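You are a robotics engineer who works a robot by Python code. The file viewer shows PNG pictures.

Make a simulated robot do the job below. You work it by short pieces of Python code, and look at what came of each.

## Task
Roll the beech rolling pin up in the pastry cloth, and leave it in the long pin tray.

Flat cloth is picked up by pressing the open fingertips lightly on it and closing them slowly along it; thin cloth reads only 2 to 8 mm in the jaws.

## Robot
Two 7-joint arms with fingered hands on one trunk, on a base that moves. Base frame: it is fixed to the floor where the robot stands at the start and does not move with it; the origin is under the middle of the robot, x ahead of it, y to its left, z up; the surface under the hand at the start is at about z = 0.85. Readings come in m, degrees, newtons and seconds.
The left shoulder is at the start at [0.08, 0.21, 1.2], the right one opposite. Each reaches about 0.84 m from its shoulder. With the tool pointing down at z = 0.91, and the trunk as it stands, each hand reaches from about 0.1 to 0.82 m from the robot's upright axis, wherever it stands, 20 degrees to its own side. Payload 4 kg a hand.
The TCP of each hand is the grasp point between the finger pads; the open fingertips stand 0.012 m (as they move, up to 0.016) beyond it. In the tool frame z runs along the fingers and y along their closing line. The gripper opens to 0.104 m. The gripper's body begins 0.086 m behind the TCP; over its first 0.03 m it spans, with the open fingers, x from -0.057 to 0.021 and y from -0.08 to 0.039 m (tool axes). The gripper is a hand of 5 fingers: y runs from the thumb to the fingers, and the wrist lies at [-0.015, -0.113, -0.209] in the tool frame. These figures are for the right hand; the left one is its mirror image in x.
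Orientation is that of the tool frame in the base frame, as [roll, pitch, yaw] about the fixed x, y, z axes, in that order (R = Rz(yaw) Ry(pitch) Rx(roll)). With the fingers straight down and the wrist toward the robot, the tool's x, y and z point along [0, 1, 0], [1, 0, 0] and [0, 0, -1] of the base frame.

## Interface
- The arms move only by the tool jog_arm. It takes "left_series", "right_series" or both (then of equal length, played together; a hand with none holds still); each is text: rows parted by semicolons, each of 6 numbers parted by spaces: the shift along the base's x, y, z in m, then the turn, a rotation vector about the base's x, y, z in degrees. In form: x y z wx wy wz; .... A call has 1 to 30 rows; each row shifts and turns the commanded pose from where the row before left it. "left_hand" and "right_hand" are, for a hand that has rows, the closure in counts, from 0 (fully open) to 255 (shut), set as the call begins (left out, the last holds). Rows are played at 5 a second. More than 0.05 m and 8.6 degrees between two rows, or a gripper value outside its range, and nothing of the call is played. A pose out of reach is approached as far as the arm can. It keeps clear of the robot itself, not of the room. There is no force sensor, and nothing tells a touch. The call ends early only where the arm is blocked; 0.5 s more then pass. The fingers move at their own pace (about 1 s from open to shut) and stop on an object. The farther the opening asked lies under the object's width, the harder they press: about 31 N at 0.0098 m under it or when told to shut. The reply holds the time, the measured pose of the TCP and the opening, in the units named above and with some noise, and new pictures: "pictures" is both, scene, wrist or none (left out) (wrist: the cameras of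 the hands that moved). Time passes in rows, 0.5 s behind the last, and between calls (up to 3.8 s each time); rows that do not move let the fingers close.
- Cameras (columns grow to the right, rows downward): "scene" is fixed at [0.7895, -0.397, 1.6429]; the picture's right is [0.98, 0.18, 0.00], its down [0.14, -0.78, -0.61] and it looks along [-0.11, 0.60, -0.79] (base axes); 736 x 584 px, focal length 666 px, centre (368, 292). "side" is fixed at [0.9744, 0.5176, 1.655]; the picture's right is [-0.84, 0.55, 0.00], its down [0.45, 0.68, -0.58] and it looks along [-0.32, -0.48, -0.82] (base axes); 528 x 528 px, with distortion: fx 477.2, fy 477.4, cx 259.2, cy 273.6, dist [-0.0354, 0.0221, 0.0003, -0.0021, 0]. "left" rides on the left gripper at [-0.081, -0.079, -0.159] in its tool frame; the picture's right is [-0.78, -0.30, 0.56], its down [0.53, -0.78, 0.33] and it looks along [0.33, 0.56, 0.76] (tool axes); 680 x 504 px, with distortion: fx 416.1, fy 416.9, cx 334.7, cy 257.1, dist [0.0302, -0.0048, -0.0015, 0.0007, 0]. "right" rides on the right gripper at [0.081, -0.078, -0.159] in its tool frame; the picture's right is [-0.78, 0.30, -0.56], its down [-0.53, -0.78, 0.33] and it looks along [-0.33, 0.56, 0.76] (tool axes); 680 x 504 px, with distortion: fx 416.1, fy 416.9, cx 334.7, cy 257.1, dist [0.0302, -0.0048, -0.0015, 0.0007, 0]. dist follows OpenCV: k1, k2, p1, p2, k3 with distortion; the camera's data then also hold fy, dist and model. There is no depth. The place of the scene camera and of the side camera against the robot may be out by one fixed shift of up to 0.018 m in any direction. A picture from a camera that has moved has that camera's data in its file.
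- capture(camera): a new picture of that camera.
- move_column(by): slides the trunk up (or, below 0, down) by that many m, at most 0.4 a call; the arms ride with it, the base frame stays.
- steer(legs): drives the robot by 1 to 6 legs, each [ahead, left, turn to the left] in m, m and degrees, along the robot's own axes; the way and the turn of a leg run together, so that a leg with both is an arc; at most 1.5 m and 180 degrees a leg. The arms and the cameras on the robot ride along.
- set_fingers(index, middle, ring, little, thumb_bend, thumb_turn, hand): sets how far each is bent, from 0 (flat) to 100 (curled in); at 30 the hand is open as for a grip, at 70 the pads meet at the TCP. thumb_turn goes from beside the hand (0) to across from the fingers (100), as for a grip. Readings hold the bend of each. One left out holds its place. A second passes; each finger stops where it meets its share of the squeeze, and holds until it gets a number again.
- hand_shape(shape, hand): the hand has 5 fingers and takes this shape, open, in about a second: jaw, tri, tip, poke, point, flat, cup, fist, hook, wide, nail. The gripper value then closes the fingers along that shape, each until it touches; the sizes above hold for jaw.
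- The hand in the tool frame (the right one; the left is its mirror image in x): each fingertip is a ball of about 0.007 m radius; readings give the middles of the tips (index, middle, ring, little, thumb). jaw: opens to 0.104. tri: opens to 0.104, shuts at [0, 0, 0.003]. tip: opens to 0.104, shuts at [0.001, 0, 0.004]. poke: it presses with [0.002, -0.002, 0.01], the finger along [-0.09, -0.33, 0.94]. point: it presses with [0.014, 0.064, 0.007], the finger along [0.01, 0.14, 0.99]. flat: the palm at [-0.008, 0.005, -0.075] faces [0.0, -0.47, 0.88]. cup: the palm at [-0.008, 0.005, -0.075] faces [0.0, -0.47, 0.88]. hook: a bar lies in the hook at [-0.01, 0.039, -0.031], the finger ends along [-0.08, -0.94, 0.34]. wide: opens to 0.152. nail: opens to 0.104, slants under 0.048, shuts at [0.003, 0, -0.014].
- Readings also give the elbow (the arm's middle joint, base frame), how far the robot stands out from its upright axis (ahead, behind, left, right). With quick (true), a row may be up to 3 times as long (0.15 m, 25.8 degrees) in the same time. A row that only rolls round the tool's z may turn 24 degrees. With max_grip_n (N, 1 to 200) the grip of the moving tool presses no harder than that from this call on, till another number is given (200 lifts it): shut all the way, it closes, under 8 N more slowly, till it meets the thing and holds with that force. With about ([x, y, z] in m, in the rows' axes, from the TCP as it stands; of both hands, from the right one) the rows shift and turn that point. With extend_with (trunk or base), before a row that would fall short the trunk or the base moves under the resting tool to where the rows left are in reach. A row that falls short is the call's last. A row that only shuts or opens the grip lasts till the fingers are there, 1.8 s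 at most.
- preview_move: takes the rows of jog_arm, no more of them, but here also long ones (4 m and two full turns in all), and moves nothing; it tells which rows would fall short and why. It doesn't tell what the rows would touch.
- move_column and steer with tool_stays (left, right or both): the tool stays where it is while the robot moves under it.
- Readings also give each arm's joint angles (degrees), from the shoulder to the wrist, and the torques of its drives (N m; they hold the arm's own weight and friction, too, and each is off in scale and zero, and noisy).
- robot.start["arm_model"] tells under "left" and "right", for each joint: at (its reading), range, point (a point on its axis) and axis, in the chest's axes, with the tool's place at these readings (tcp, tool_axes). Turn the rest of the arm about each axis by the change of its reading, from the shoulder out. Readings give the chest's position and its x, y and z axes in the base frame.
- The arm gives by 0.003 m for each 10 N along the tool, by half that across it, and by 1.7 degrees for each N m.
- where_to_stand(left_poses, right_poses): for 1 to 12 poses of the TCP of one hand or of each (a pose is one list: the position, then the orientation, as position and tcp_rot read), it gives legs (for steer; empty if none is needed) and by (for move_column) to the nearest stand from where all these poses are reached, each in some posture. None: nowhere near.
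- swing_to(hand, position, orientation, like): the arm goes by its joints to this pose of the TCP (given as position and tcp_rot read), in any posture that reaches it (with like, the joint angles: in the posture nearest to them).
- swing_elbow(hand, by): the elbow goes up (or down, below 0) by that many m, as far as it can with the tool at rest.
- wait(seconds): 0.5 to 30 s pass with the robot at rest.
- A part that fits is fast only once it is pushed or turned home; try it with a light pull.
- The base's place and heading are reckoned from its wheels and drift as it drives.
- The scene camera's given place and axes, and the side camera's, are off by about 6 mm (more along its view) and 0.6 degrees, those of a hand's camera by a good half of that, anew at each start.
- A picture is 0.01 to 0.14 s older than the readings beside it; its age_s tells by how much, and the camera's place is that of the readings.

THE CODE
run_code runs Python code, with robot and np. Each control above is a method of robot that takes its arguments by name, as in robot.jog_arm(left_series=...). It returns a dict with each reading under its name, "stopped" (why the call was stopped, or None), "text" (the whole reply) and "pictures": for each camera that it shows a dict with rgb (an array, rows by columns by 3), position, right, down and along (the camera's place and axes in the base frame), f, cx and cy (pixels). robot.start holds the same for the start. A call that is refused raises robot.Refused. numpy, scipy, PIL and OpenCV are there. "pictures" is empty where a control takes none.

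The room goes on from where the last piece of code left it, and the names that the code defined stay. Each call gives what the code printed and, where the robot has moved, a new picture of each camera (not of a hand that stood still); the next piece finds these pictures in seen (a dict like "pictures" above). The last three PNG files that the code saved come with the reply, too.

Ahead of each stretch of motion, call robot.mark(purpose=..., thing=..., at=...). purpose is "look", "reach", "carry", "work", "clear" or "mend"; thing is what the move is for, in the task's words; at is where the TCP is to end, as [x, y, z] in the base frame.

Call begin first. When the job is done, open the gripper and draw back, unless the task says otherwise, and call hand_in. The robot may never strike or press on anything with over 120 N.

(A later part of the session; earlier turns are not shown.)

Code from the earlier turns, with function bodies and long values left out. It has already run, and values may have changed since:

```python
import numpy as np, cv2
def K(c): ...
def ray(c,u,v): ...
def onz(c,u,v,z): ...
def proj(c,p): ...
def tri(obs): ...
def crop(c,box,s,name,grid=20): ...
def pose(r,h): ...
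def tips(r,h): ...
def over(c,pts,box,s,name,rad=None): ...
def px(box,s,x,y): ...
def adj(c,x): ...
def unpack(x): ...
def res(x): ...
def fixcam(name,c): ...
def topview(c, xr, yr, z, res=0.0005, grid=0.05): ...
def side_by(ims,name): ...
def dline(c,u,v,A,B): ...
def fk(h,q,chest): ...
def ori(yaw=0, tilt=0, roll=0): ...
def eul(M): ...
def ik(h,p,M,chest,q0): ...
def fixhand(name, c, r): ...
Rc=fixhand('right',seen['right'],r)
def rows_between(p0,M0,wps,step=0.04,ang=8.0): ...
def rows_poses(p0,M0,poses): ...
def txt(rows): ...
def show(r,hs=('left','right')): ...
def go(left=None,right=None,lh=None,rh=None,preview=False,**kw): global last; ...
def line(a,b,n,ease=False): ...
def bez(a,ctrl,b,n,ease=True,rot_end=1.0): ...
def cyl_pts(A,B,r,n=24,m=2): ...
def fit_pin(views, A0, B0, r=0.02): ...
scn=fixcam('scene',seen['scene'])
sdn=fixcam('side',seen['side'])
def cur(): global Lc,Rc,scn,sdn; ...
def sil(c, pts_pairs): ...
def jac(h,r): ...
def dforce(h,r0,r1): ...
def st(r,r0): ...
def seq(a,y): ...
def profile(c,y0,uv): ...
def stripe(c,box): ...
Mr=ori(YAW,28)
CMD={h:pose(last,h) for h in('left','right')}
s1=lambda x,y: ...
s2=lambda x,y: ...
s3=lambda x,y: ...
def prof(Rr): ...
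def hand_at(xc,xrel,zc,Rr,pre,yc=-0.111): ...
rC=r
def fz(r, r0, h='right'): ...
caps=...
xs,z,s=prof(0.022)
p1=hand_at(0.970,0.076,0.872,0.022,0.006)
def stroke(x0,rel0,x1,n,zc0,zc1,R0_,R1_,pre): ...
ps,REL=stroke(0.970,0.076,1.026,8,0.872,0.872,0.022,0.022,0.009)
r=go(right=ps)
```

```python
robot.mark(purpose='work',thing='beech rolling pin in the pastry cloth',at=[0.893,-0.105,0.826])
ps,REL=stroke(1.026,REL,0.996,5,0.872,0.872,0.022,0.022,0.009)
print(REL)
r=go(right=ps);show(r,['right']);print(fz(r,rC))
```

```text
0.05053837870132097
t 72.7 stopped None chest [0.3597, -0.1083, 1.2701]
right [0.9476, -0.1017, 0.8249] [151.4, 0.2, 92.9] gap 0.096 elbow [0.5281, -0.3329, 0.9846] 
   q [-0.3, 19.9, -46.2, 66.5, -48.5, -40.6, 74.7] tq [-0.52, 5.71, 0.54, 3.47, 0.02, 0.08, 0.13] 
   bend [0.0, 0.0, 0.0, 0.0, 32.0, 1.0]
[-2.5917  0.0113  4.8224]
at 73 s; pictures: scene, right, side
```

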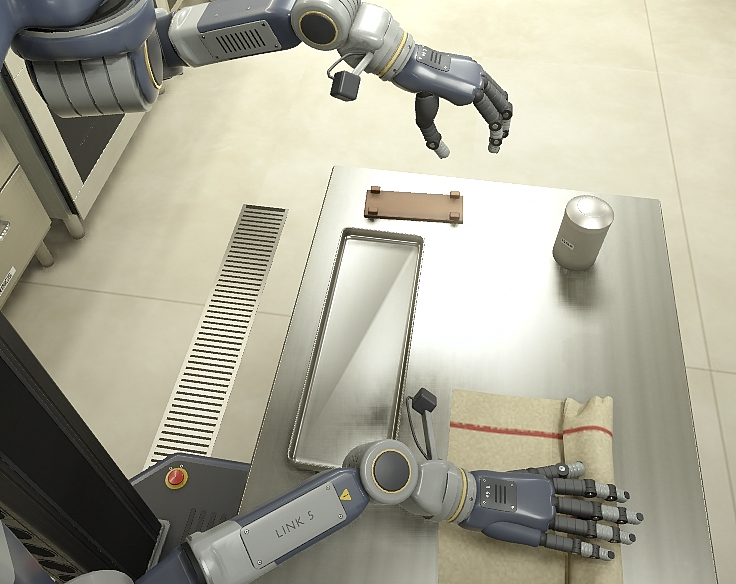

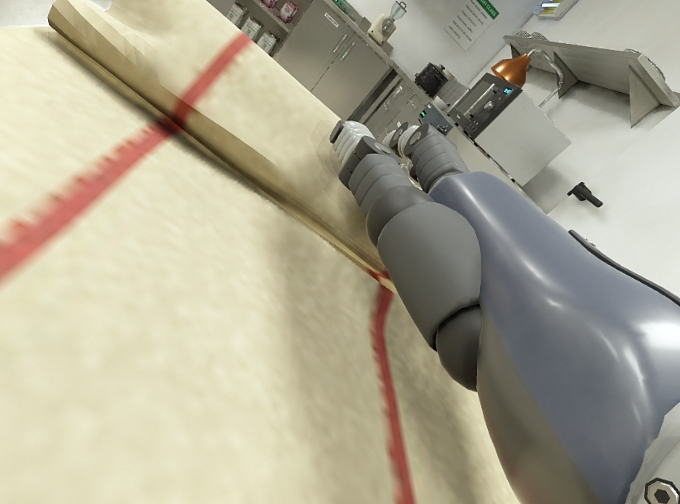

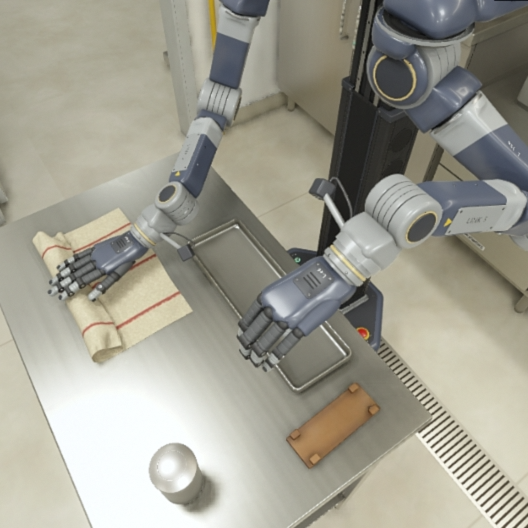

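```python
cur()
side_by([topview(scn,(0.78,1.1),(-0.2,0.1),0.853,0.0004,0.02),topview(sdn,(0.78,1.1),(-0.33,0.1),0.853,0.0004,0.02)],'a.png')
crop(sdn,(0,200,200,380),7,'b.png')
crop(Rc,(20,0,440,340),3,'c.png')
```

```text
at 73 s; pictures: a.png, b.png, c.png
```

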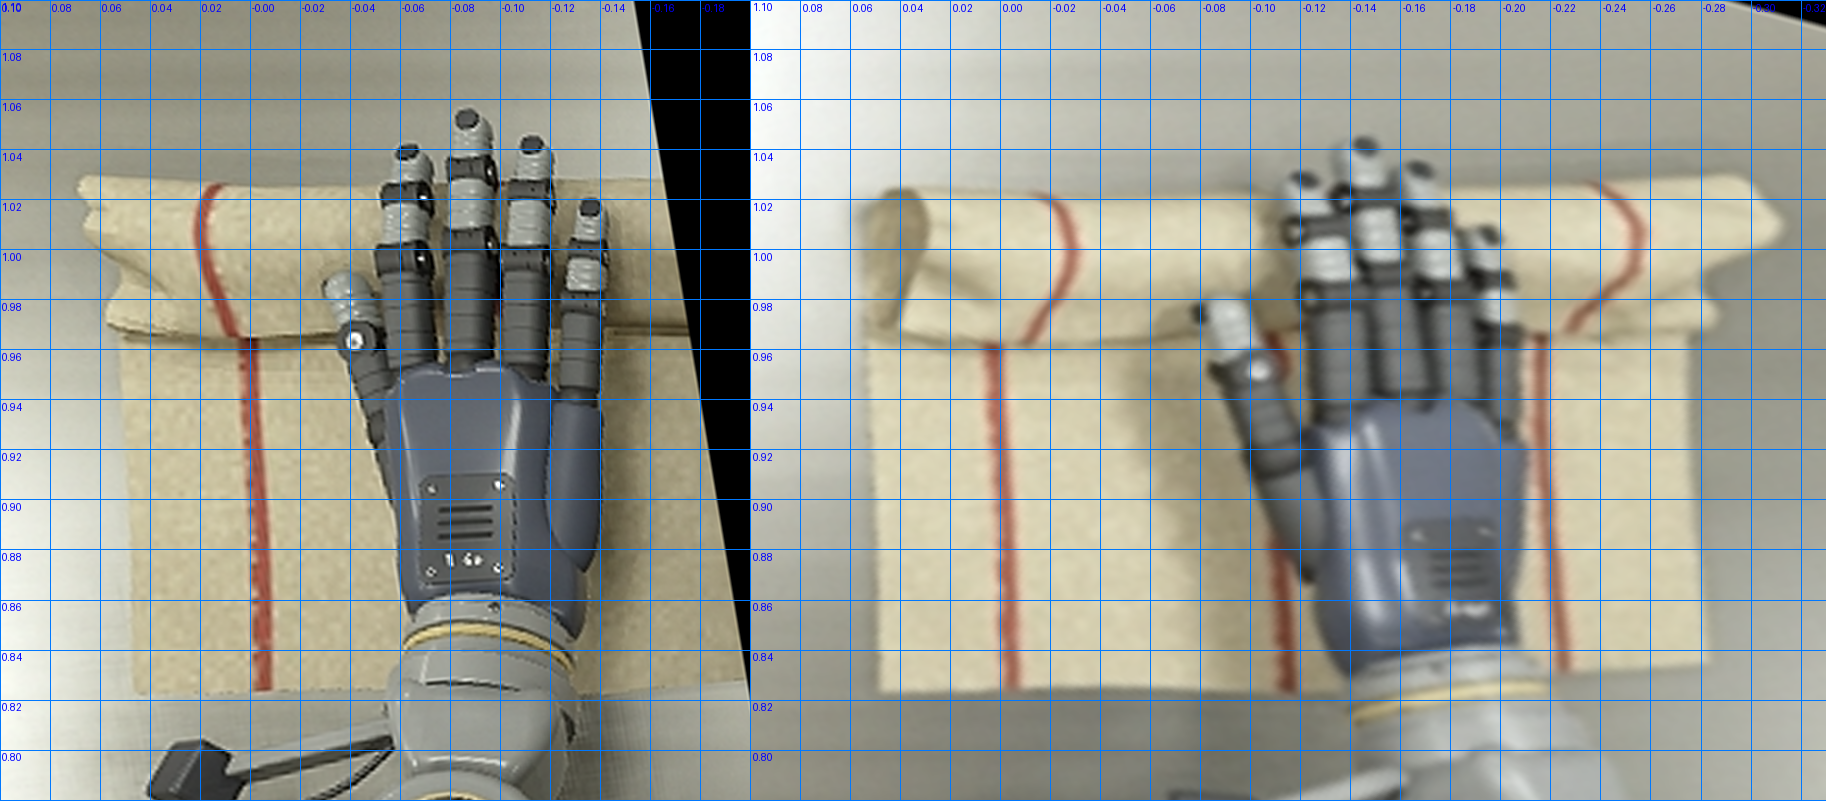

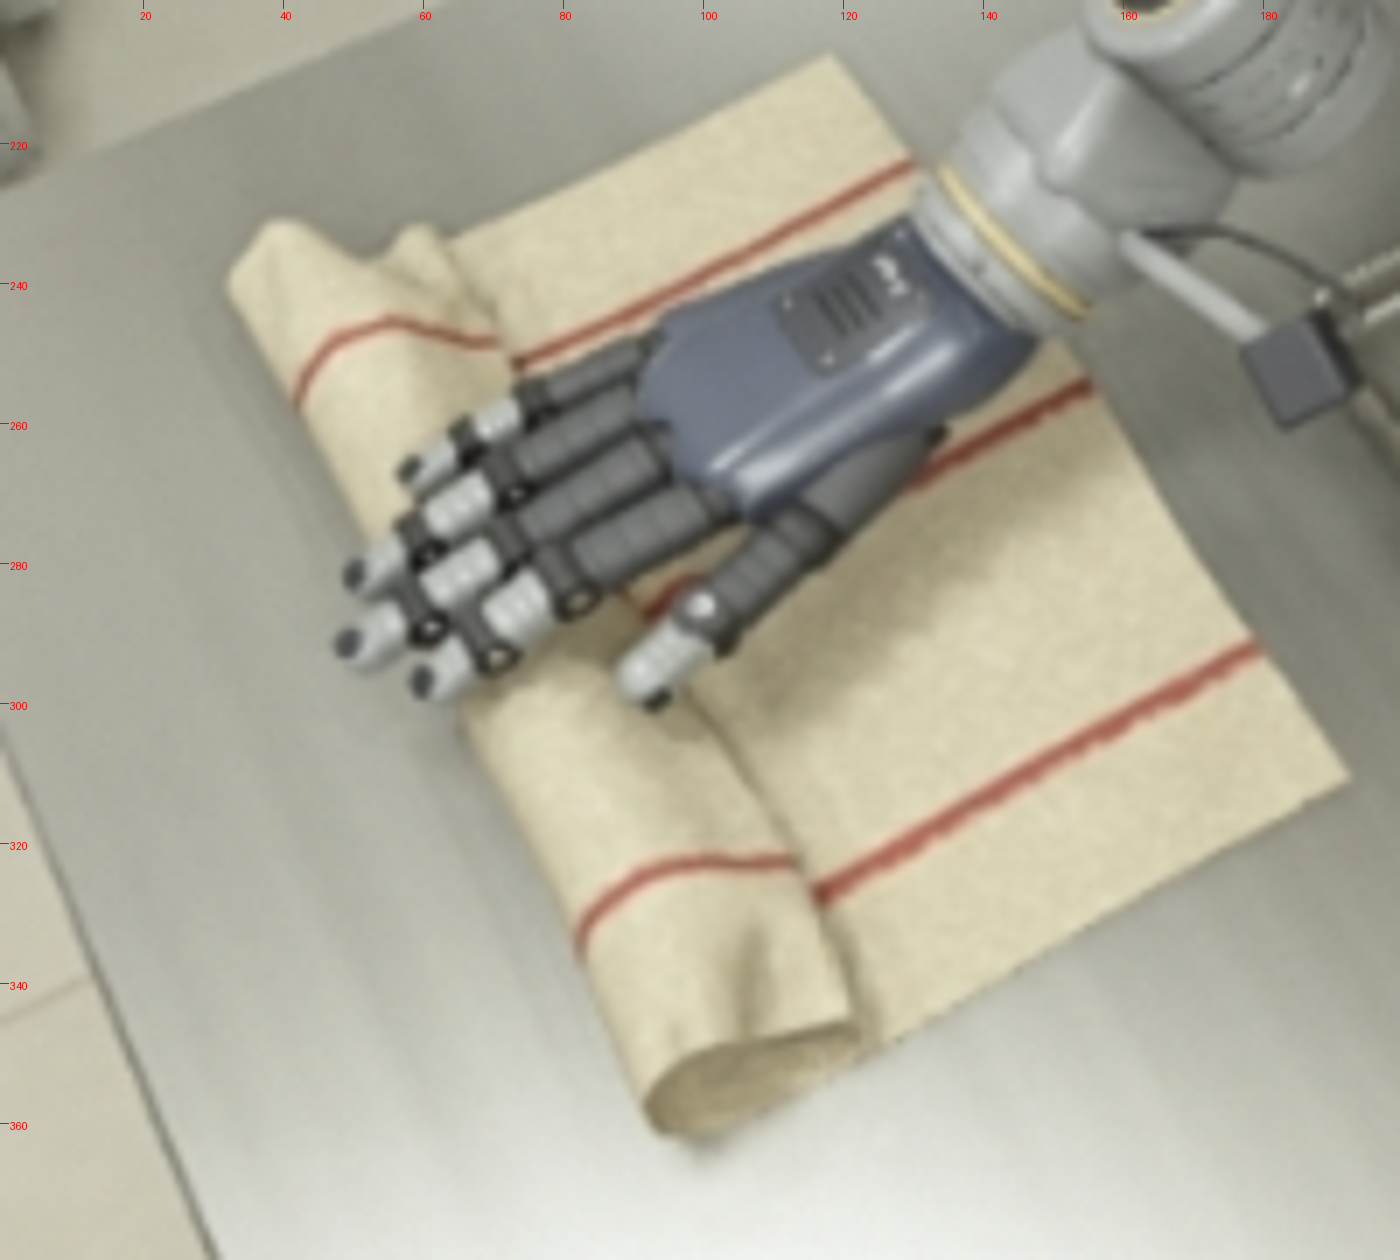

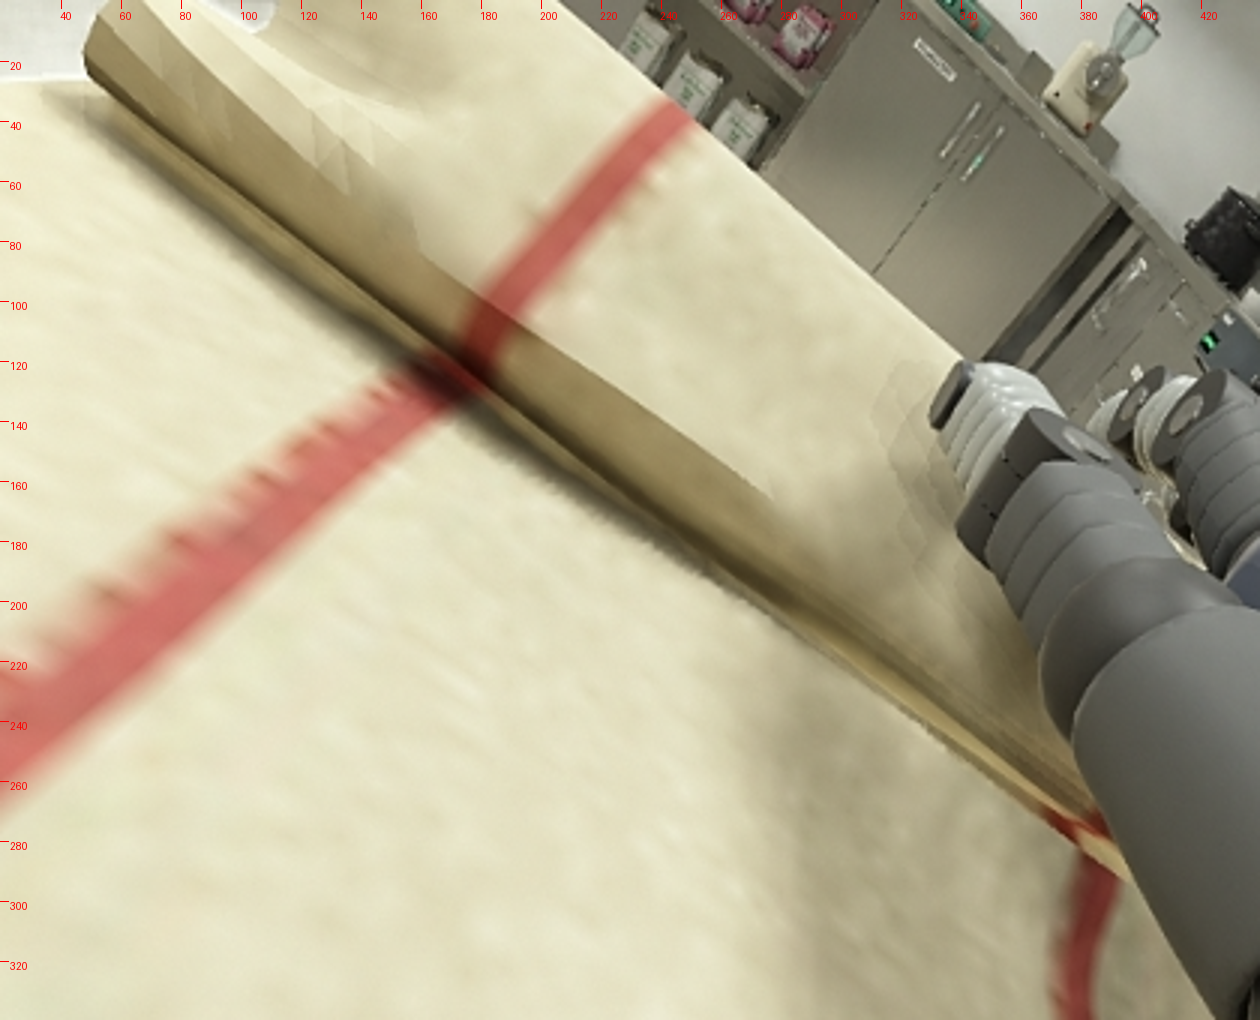

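```python
ps,REL=stroke(0.996,REL,0.966,4,0.872,0.874,0.022,0.022,0.009)
print(REL)
r=go(right=ps);show(r,['right']);print(fz(r,rC))
```

```text
0.07998536649443312
t 76.5 stopped None chest [0.3594, -0.1082, 1.2702]
right [0.8859, -0.106, 0.8291] [151.5, 0.0, 92.9] gap 0.0003 elbow [0.4638, -0.3314, 0.9676] 
   q [3.4, 7.6, -46.5, 78.7, -54.2, -41.9, 70.5] tq [0.41, 3.84, 0.64, 3.94, -0.36, 0.05, 0.04] 
   bend [0.0, 0.0, 0.0, 1.0, 70.0, 0.0]
[0.9343 0.9835 3.1831]
at 77 s; pictures: scene, right, side
```

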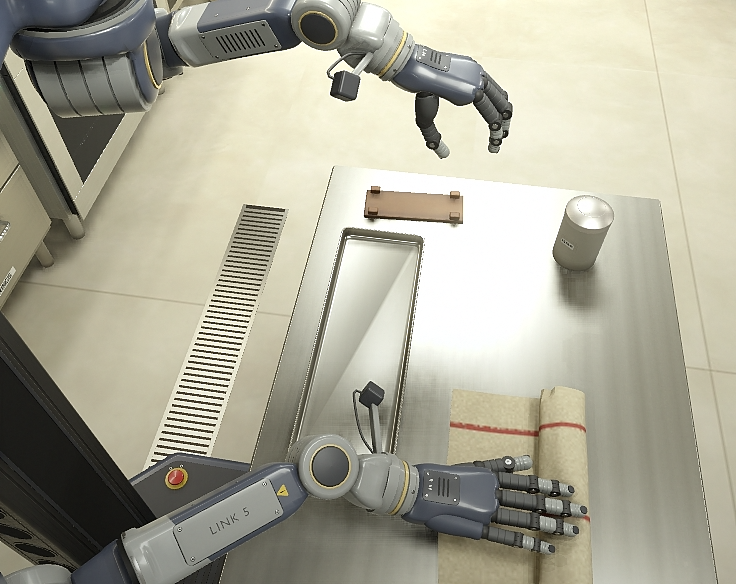

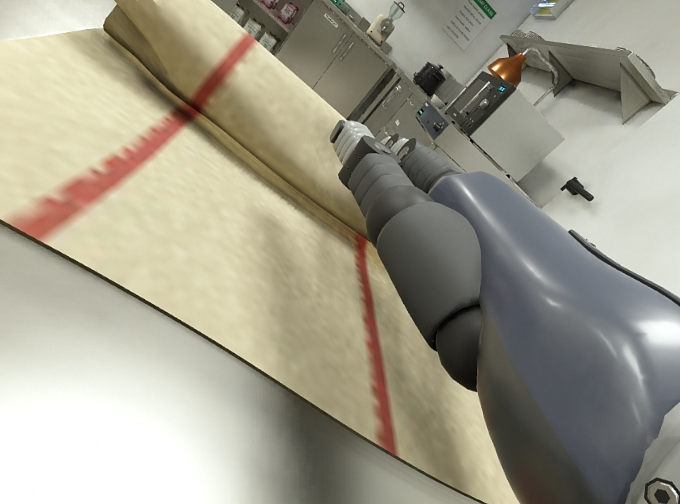

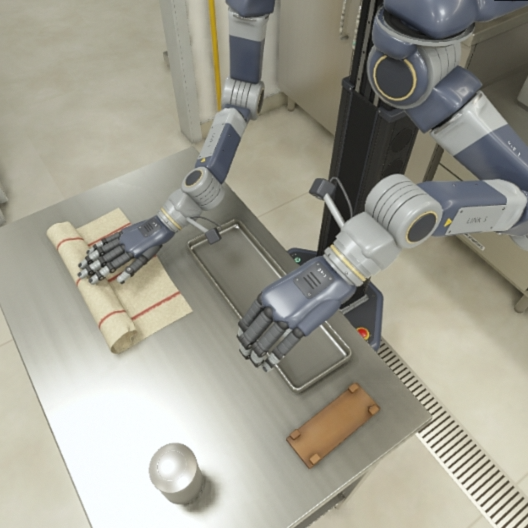

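```python
cur()
side_by([topview(scn,(0.78,1.06),(-0.2,0.1),0.874,0.0004,0.02),topview(sdn,(0.78,1.06),(-0.33,0.1),0.874,0.0004,0.02)],'a.png')
crop(sdn,(20,200,200,370),7,'b.png')
```

```text
at 77 s; pictures: a.png, b.png
```

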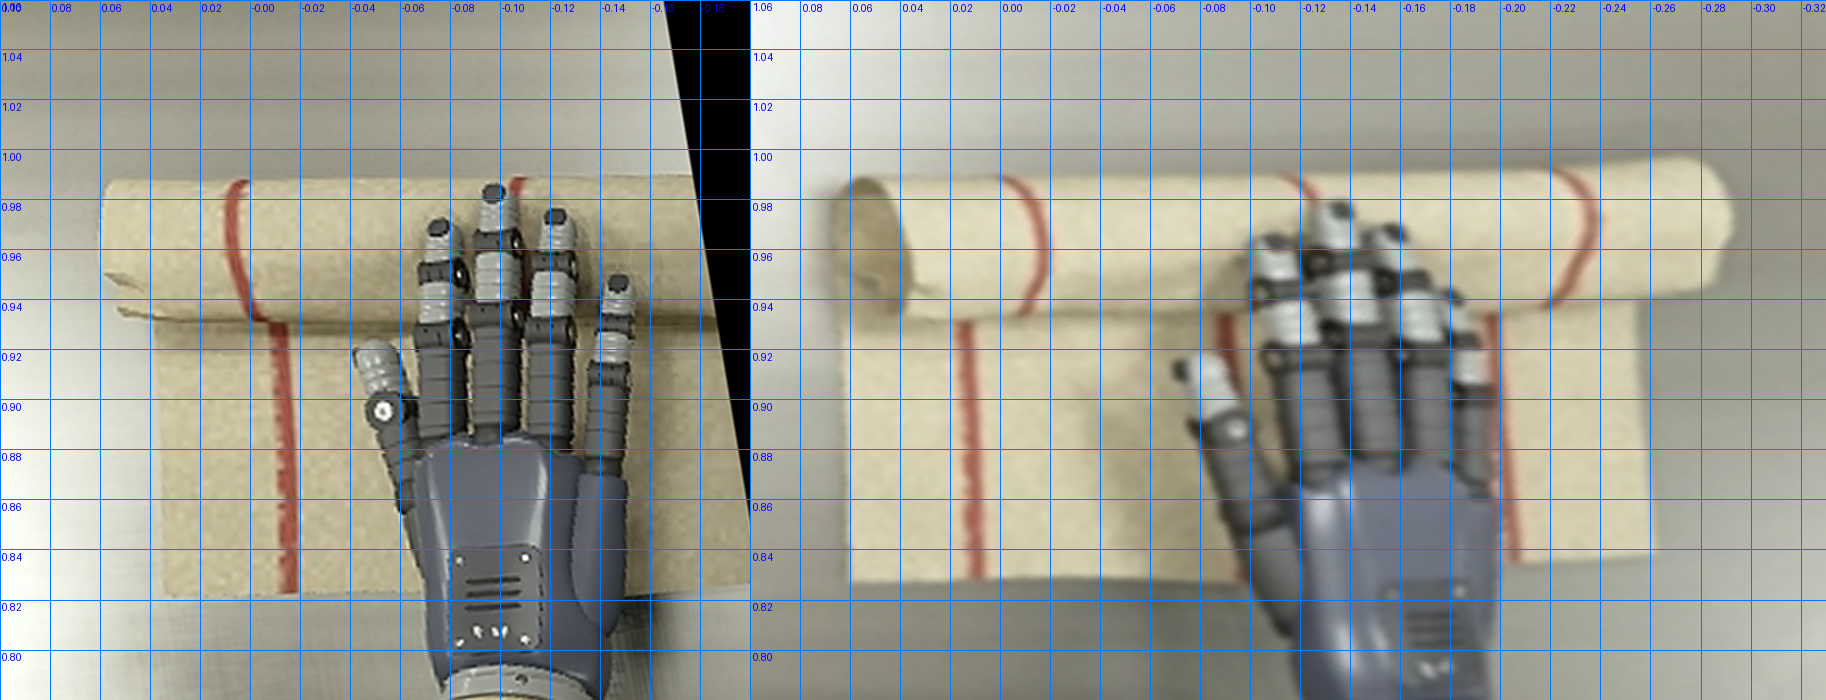

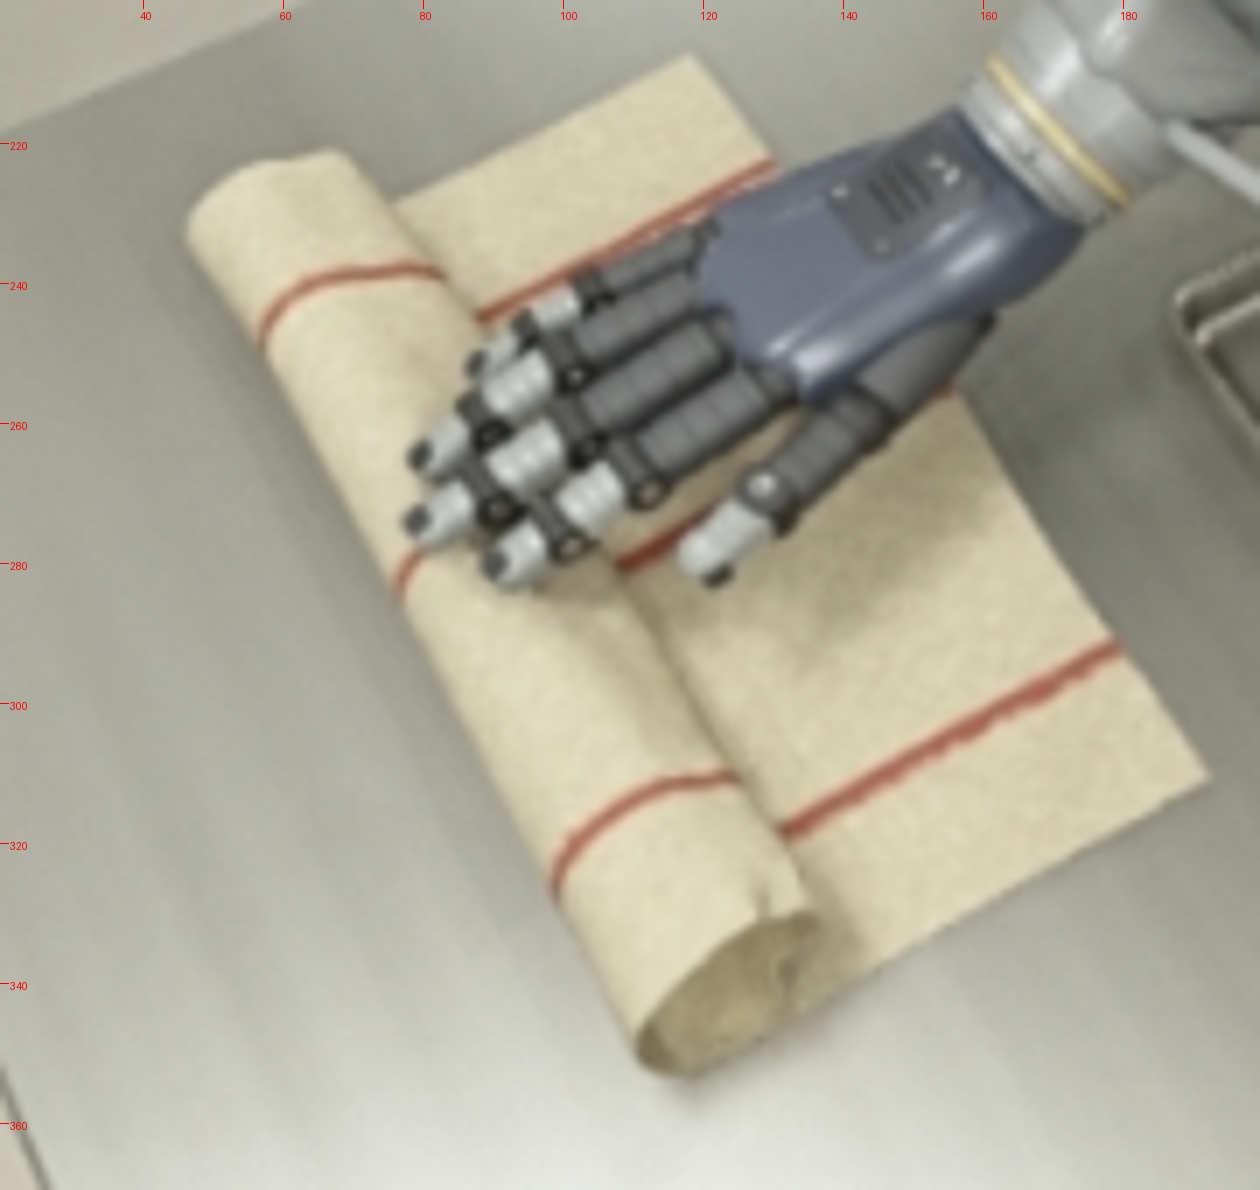

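```python
def again(xc,rel,zc,Rr,pre):
    a=CMD['right'];p=hand_at(xc,rel,zc,Rr,pre)
    top=max(a[0][2],p[2])+0.036
    return bez(a,[[a[0][0],a[0][1],top+0.006],[p[0],p[1],top+0.006]],(p,Mr),7)
robot.mark(purpose='work',thing='beech rolling pin in the pastry cloth',at=[0.818,-0.109,0.83])
ps=again(0.967,0.010,0.874,0.022,0.008)
p2,REL=stroke(0.967,0.010,0.897,9,0.874,0.874,0.022,0.0235,0.008)
print(np.array([p for p,M in ps+p2]),REL)
r=go(right=ps+[ps[-1]]+p2);show(r,['right']);print(fz(r,rC))
```

```text
[[ 0.8871 -0.105   0.8376]
 [ 0.895  -0.1047  0.8506]
 [ 0.9107 -0.1039  0.8594]
 [ 0.9297 -0.103   0.8602]
 [ 0.9462 -0.1022  0.8528]
 [ 0.9548 -0.1017  0.8403]
 [ 0.9565 -0.1016  0.8297]
 [ 0.9464 -0.1021  0.8294]
 [ 0.9322 -0.1028  0.8289]
 [ 0.9152 -0.1037  0.8282]
 [ 0.897  -0.1046  0.8253]
 [ 0.8779 -0.1055  0.8273]
 [ 0.8592 -0.1064  0.8273]
 [ 0.8424 -0.1072  0.8281]
 [ 0.8284 -0.1079  0.8296]
 [ 0.8182 -0.1084  0.8297]] 0.0784684221879703
t 81.2 stopped None chest [0.3594, -0.1083, 1.2701]
right [0.8199, -0.1075, 0.8309] [151.8, -0.1, 92.8] gap 0.0003 elbow [0.3918, -0.3278, 0.9732] 
   q [4.9, -6.2, -45.6, 88.2, -63.1, -40.8, 69.4] tq [-0.16, 2.91, -0.05, 4.83, -0.57, 0.19, 0.04] 
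   bend [0.0, 0.0, 0.0, 0.0, 70.0, 0.0]
[5.6326 1.4155 0.7052]
at 81 s; pictures: scene, right, side
```

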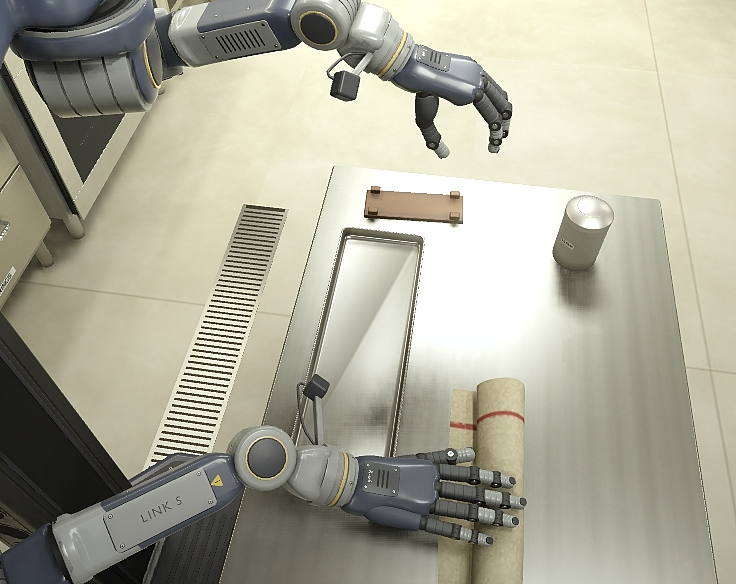

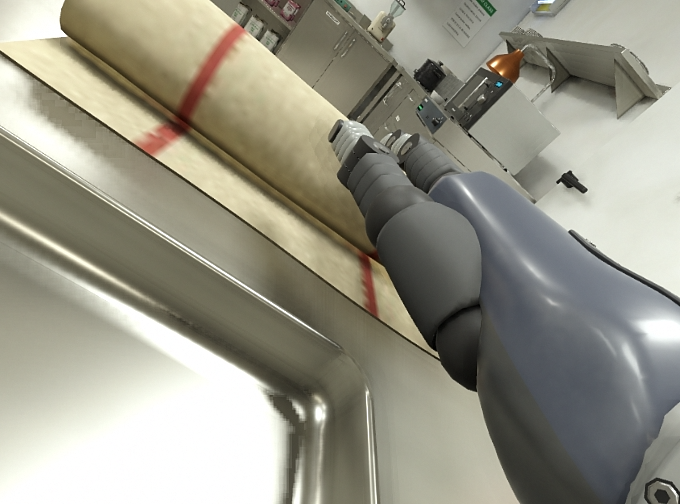

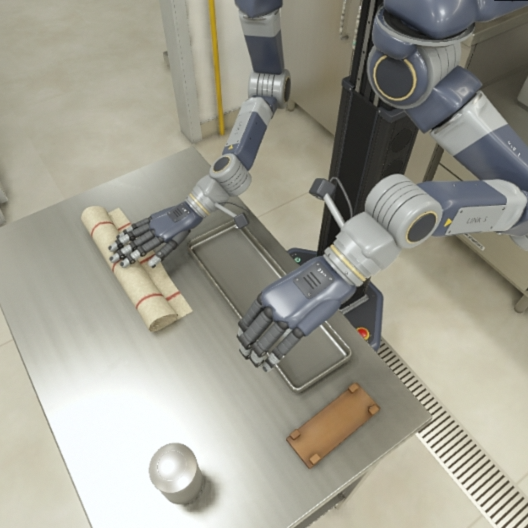

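```python
cur()
side_by([topview(scn,(0.74,0.98),(-0.2,0.1),0.876,0.0004,0.02),topview(sdn,(0.74,0.98),(-0.33,0.1),0.876,0.0004,0.02)],'a.png')
crop(sdn,(60,190,220,350),8,'b.png')
print(onz(scn,452.5,388.5,0.851),onz(sdn,191.5,310,0.851),onz(sdn,117.5,207.5,0.851),onz(Rc,378,317,0.851),onz(Rc,146,149,0.851))
```

```text
[0.8232 0.0475 0.851 ] [0.8241 0.0451 0.851 ] [ 0.8365 -0.2847  0.851 ] [ 0.8202 -0.1189  0.851 ] [ 0.8239 -0.0053  0.851 ]
at 81 s; pictures: a.png, b.png
```

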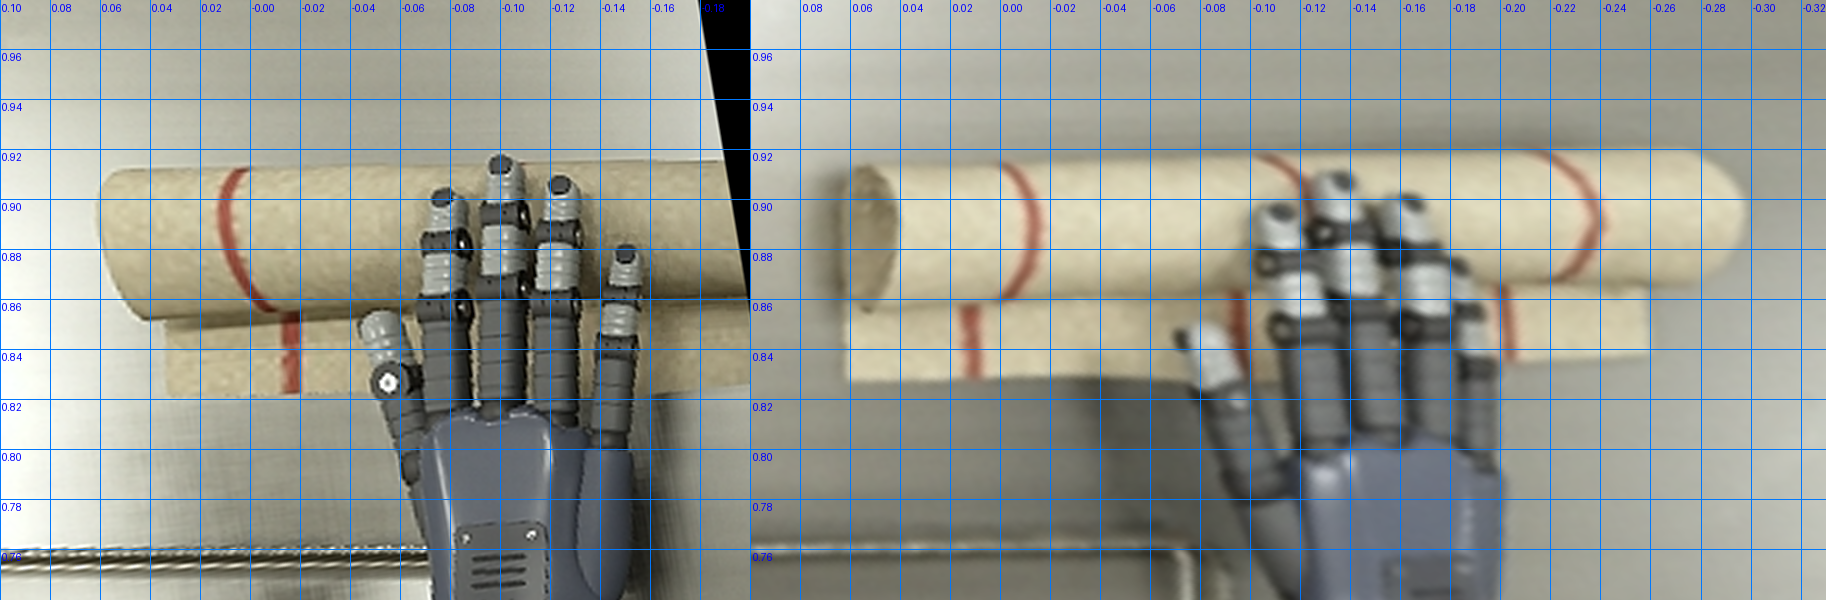

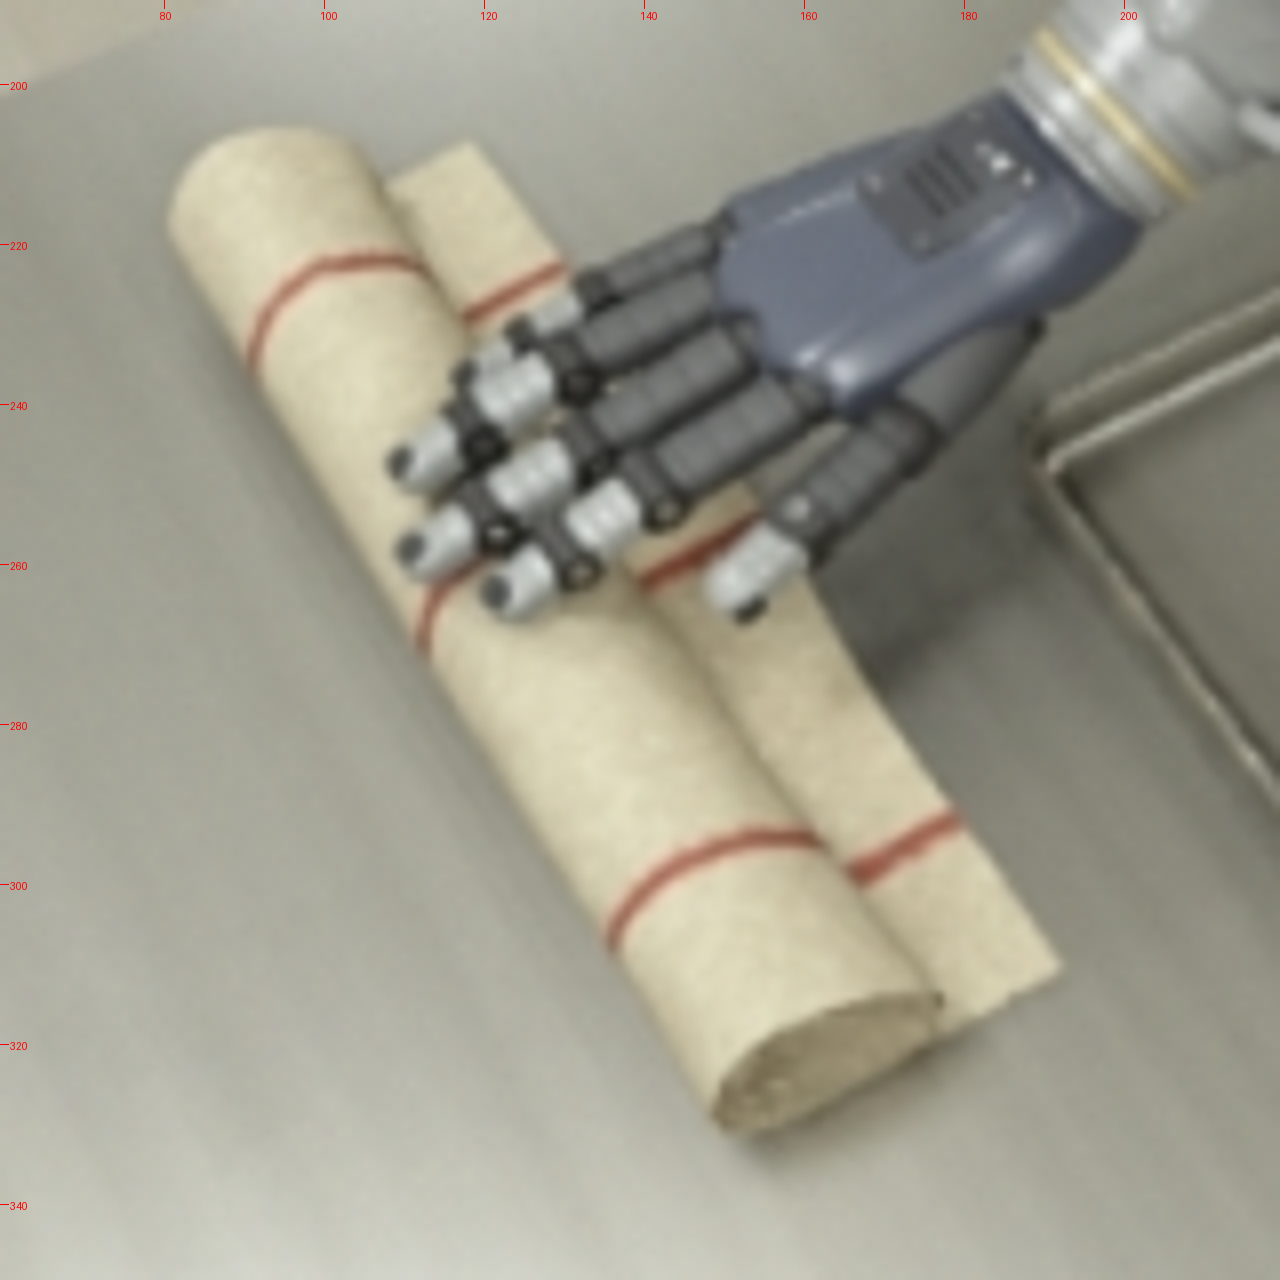

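```python
robot.mark(purpose='work',thing='beech rolling pin in the pastry cloth',at=[0.763,-0.111,0.83])
ps=again(0.891,0.020,0.874,0.0235,0.008)
p2,REL=stroke(0.891,0.020,0.837,8,0.874,0.875,0.0235,0.0235,0.008)
print(np.array([p for p,M in ps+p2])[[0,3,6,-1]],REL)
r=go(right=ps+[ps[-1]]+p2);show(r,['right'])
```

```text
[[ 0.8191 -0.1084  0.8388]
 [ 0.8522 -0.1067  0.8605]
 [ 0.8706 -0.1058  0.8304]
 [ 0.7642 -0.1111  0.8306]] 0.07255390419377424
t 84.9 stopped None chest [0.3611, -0.1071, 1.2695]
right [0.7648, -0.1116, 0.8322] [151.8, -0.1, 92.8] gap 0.0003 elbow [0.331, -0.321, 0.9892] 
   q [5.6, -18.6, -44.1, 94.5, -73.6, -37.8, 71.6] tq [-0.53, 0.95, -0.33, 4.38, -0.45, 0.38, -0.07] 
   bend [0.0, 0.0, 0.0, 1.0, 70.0, 0.0]
at 85 s; pictures: scene, right, side
```

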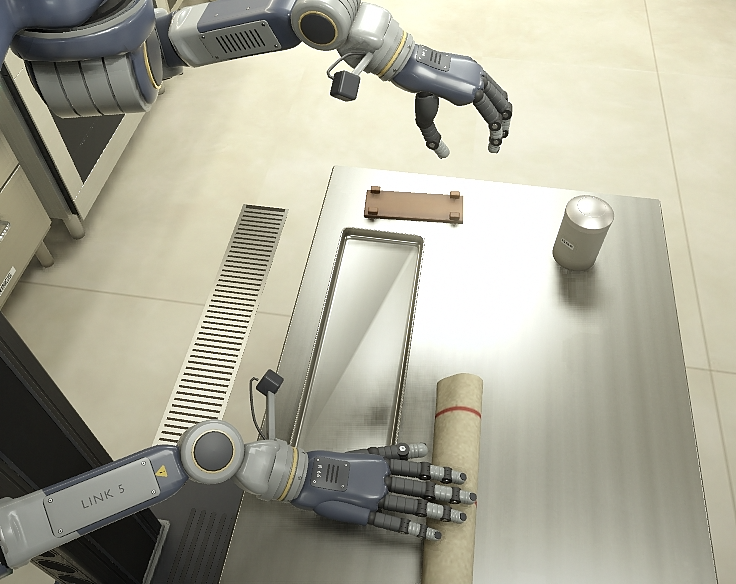

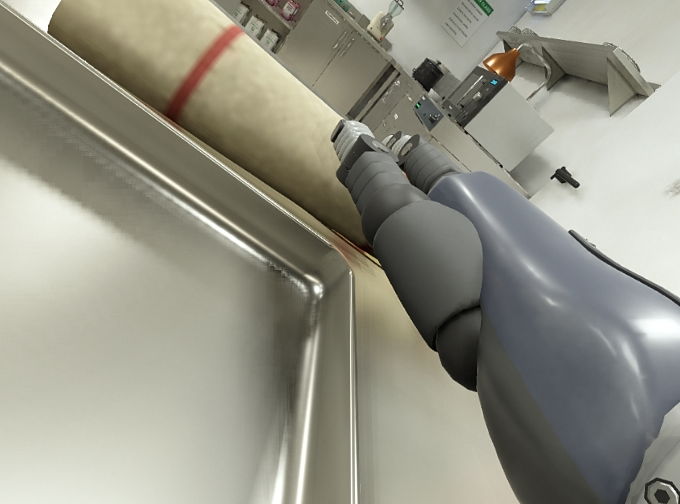

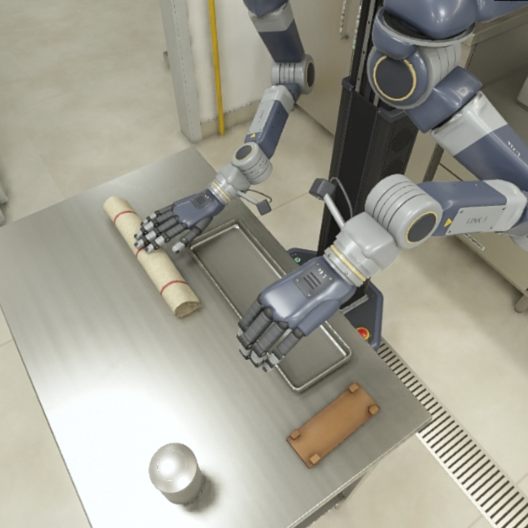

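```python
cur()
side_by([topview(scn,(0.72,0.92),(-0.2,0.1),0.874,0.0004,0.02),topview(sdn,(0.72,0.92),(-0.33,0.1),0.874,0.0004,0.02)],'a.png')
robot.mark(purpose='reach',thing='rolled-up pin',at=[0.831,-0.111,0.872])
Mj=ori(1.5,0)
a=CMD['right']
ps=bez(a,[a[0]+[0,0,0.06]],([0.828,-0.111,0.94],Mj),7)
r=go(right=ps);show(r,['right'])
r=robot.hand_shape(shape='jaw',hand='right');last=r;print(r['right_bend'],tips(r,'right'))
```

```text
t 87.2 stopped None chest [0.3632, -0.1065, 1.2687]
right [0.8287, -0.113, 0.9402] [-179.9, 0.2, 91.7] gap 0.0962 elbow [0.5582, -0.3394, 0.9929] 
   q [2.3, 26.3, -46.9, 100.5, -6.0, -91.5, 42.6] tq [0.56, 6.39, 1.14, 4.35, -0.92, 0.83, 0.06] 
   bend [1.0, 0.0, 0.0, 1.0, 70.0, 0.0]
[29.0, 29.0, 25.0, 24.0, 32.0, 90.0] [[ 0.8895 -0.1049  0.9384]
 [ 0.8896 -0.1206  0.9362]
 [ 0.8974 -0.1395  0.9415]
 [ 0.8894 -0.1557  0.9609]
 [ 0.7751 -0.1064  0.9358]]
at 88 s; pictures: scene, right, side, a.png
```

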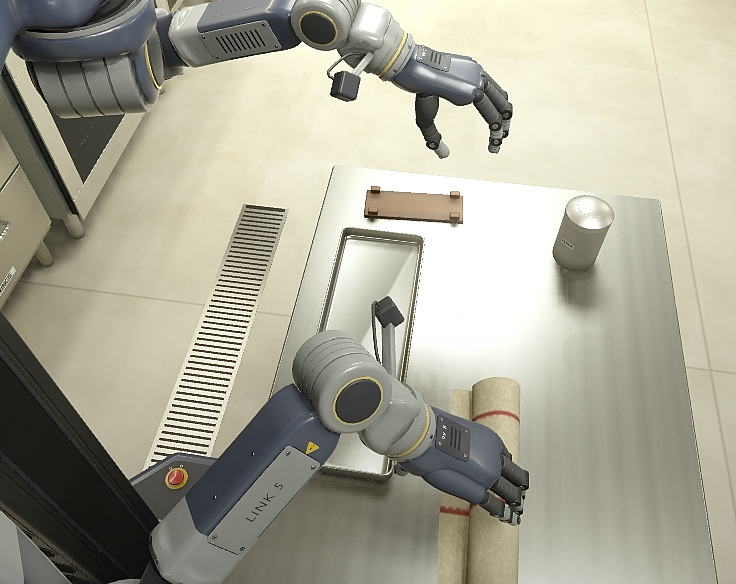

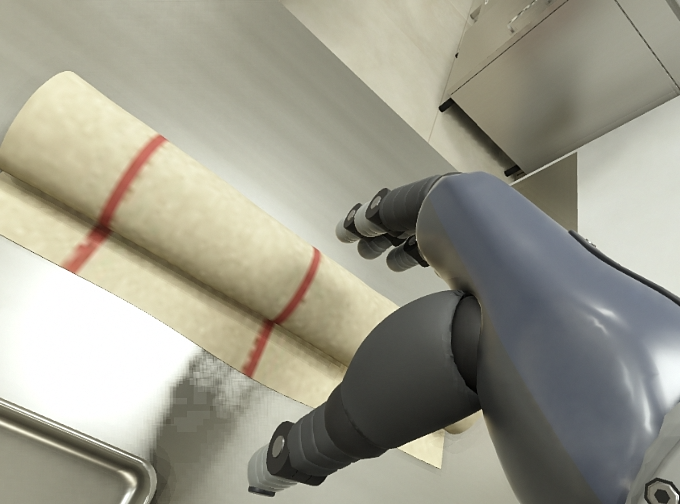

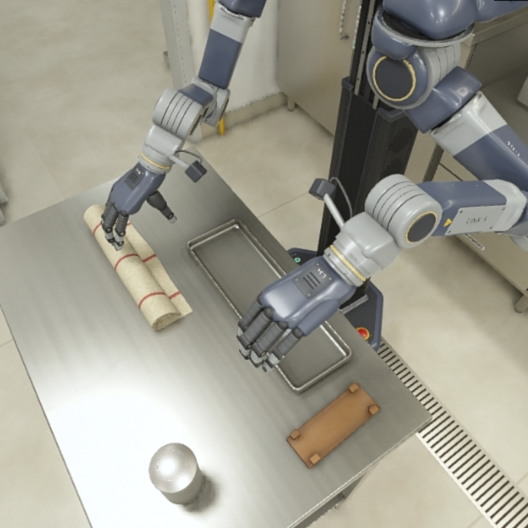

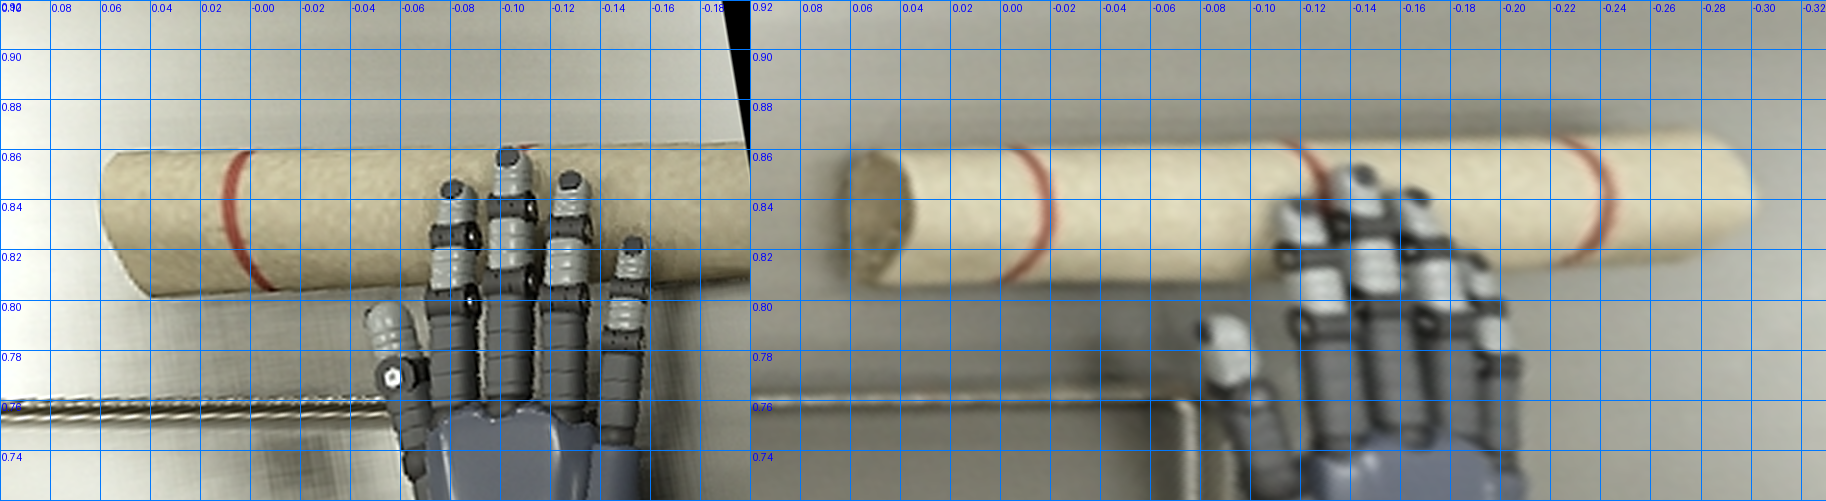

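```python
cur()
r=robot.capture(camera='scene');scn=fixcam('scene',r['pictures']['scene'])
side_by([topview(scn,(0.72,0.96),(-0.2,0.1),0.874,0.0004,0.02),topview(sdn,(0.72,0.96),(-0.33,0.1),0.874,0.0004,0.02)],'a.png')
crop(sdn,(130,270,210,345),14,'b.png',10)
print(onz(scn,452.5,388.5,0.851),onz(Rc,246,376,0.851),onz(Rc,68,271,0.851),onz(Rc,441,469,0.851))
```

```text
[0.8232 0.0475 0.851 ] [ 0.8209 -0.1147  0.851 ] [ 0.8232 -0.0032  0.851 ] [ 0.8324 -0.2837  0.851 ]
at 90 s; pictures: a.png, b.png
```

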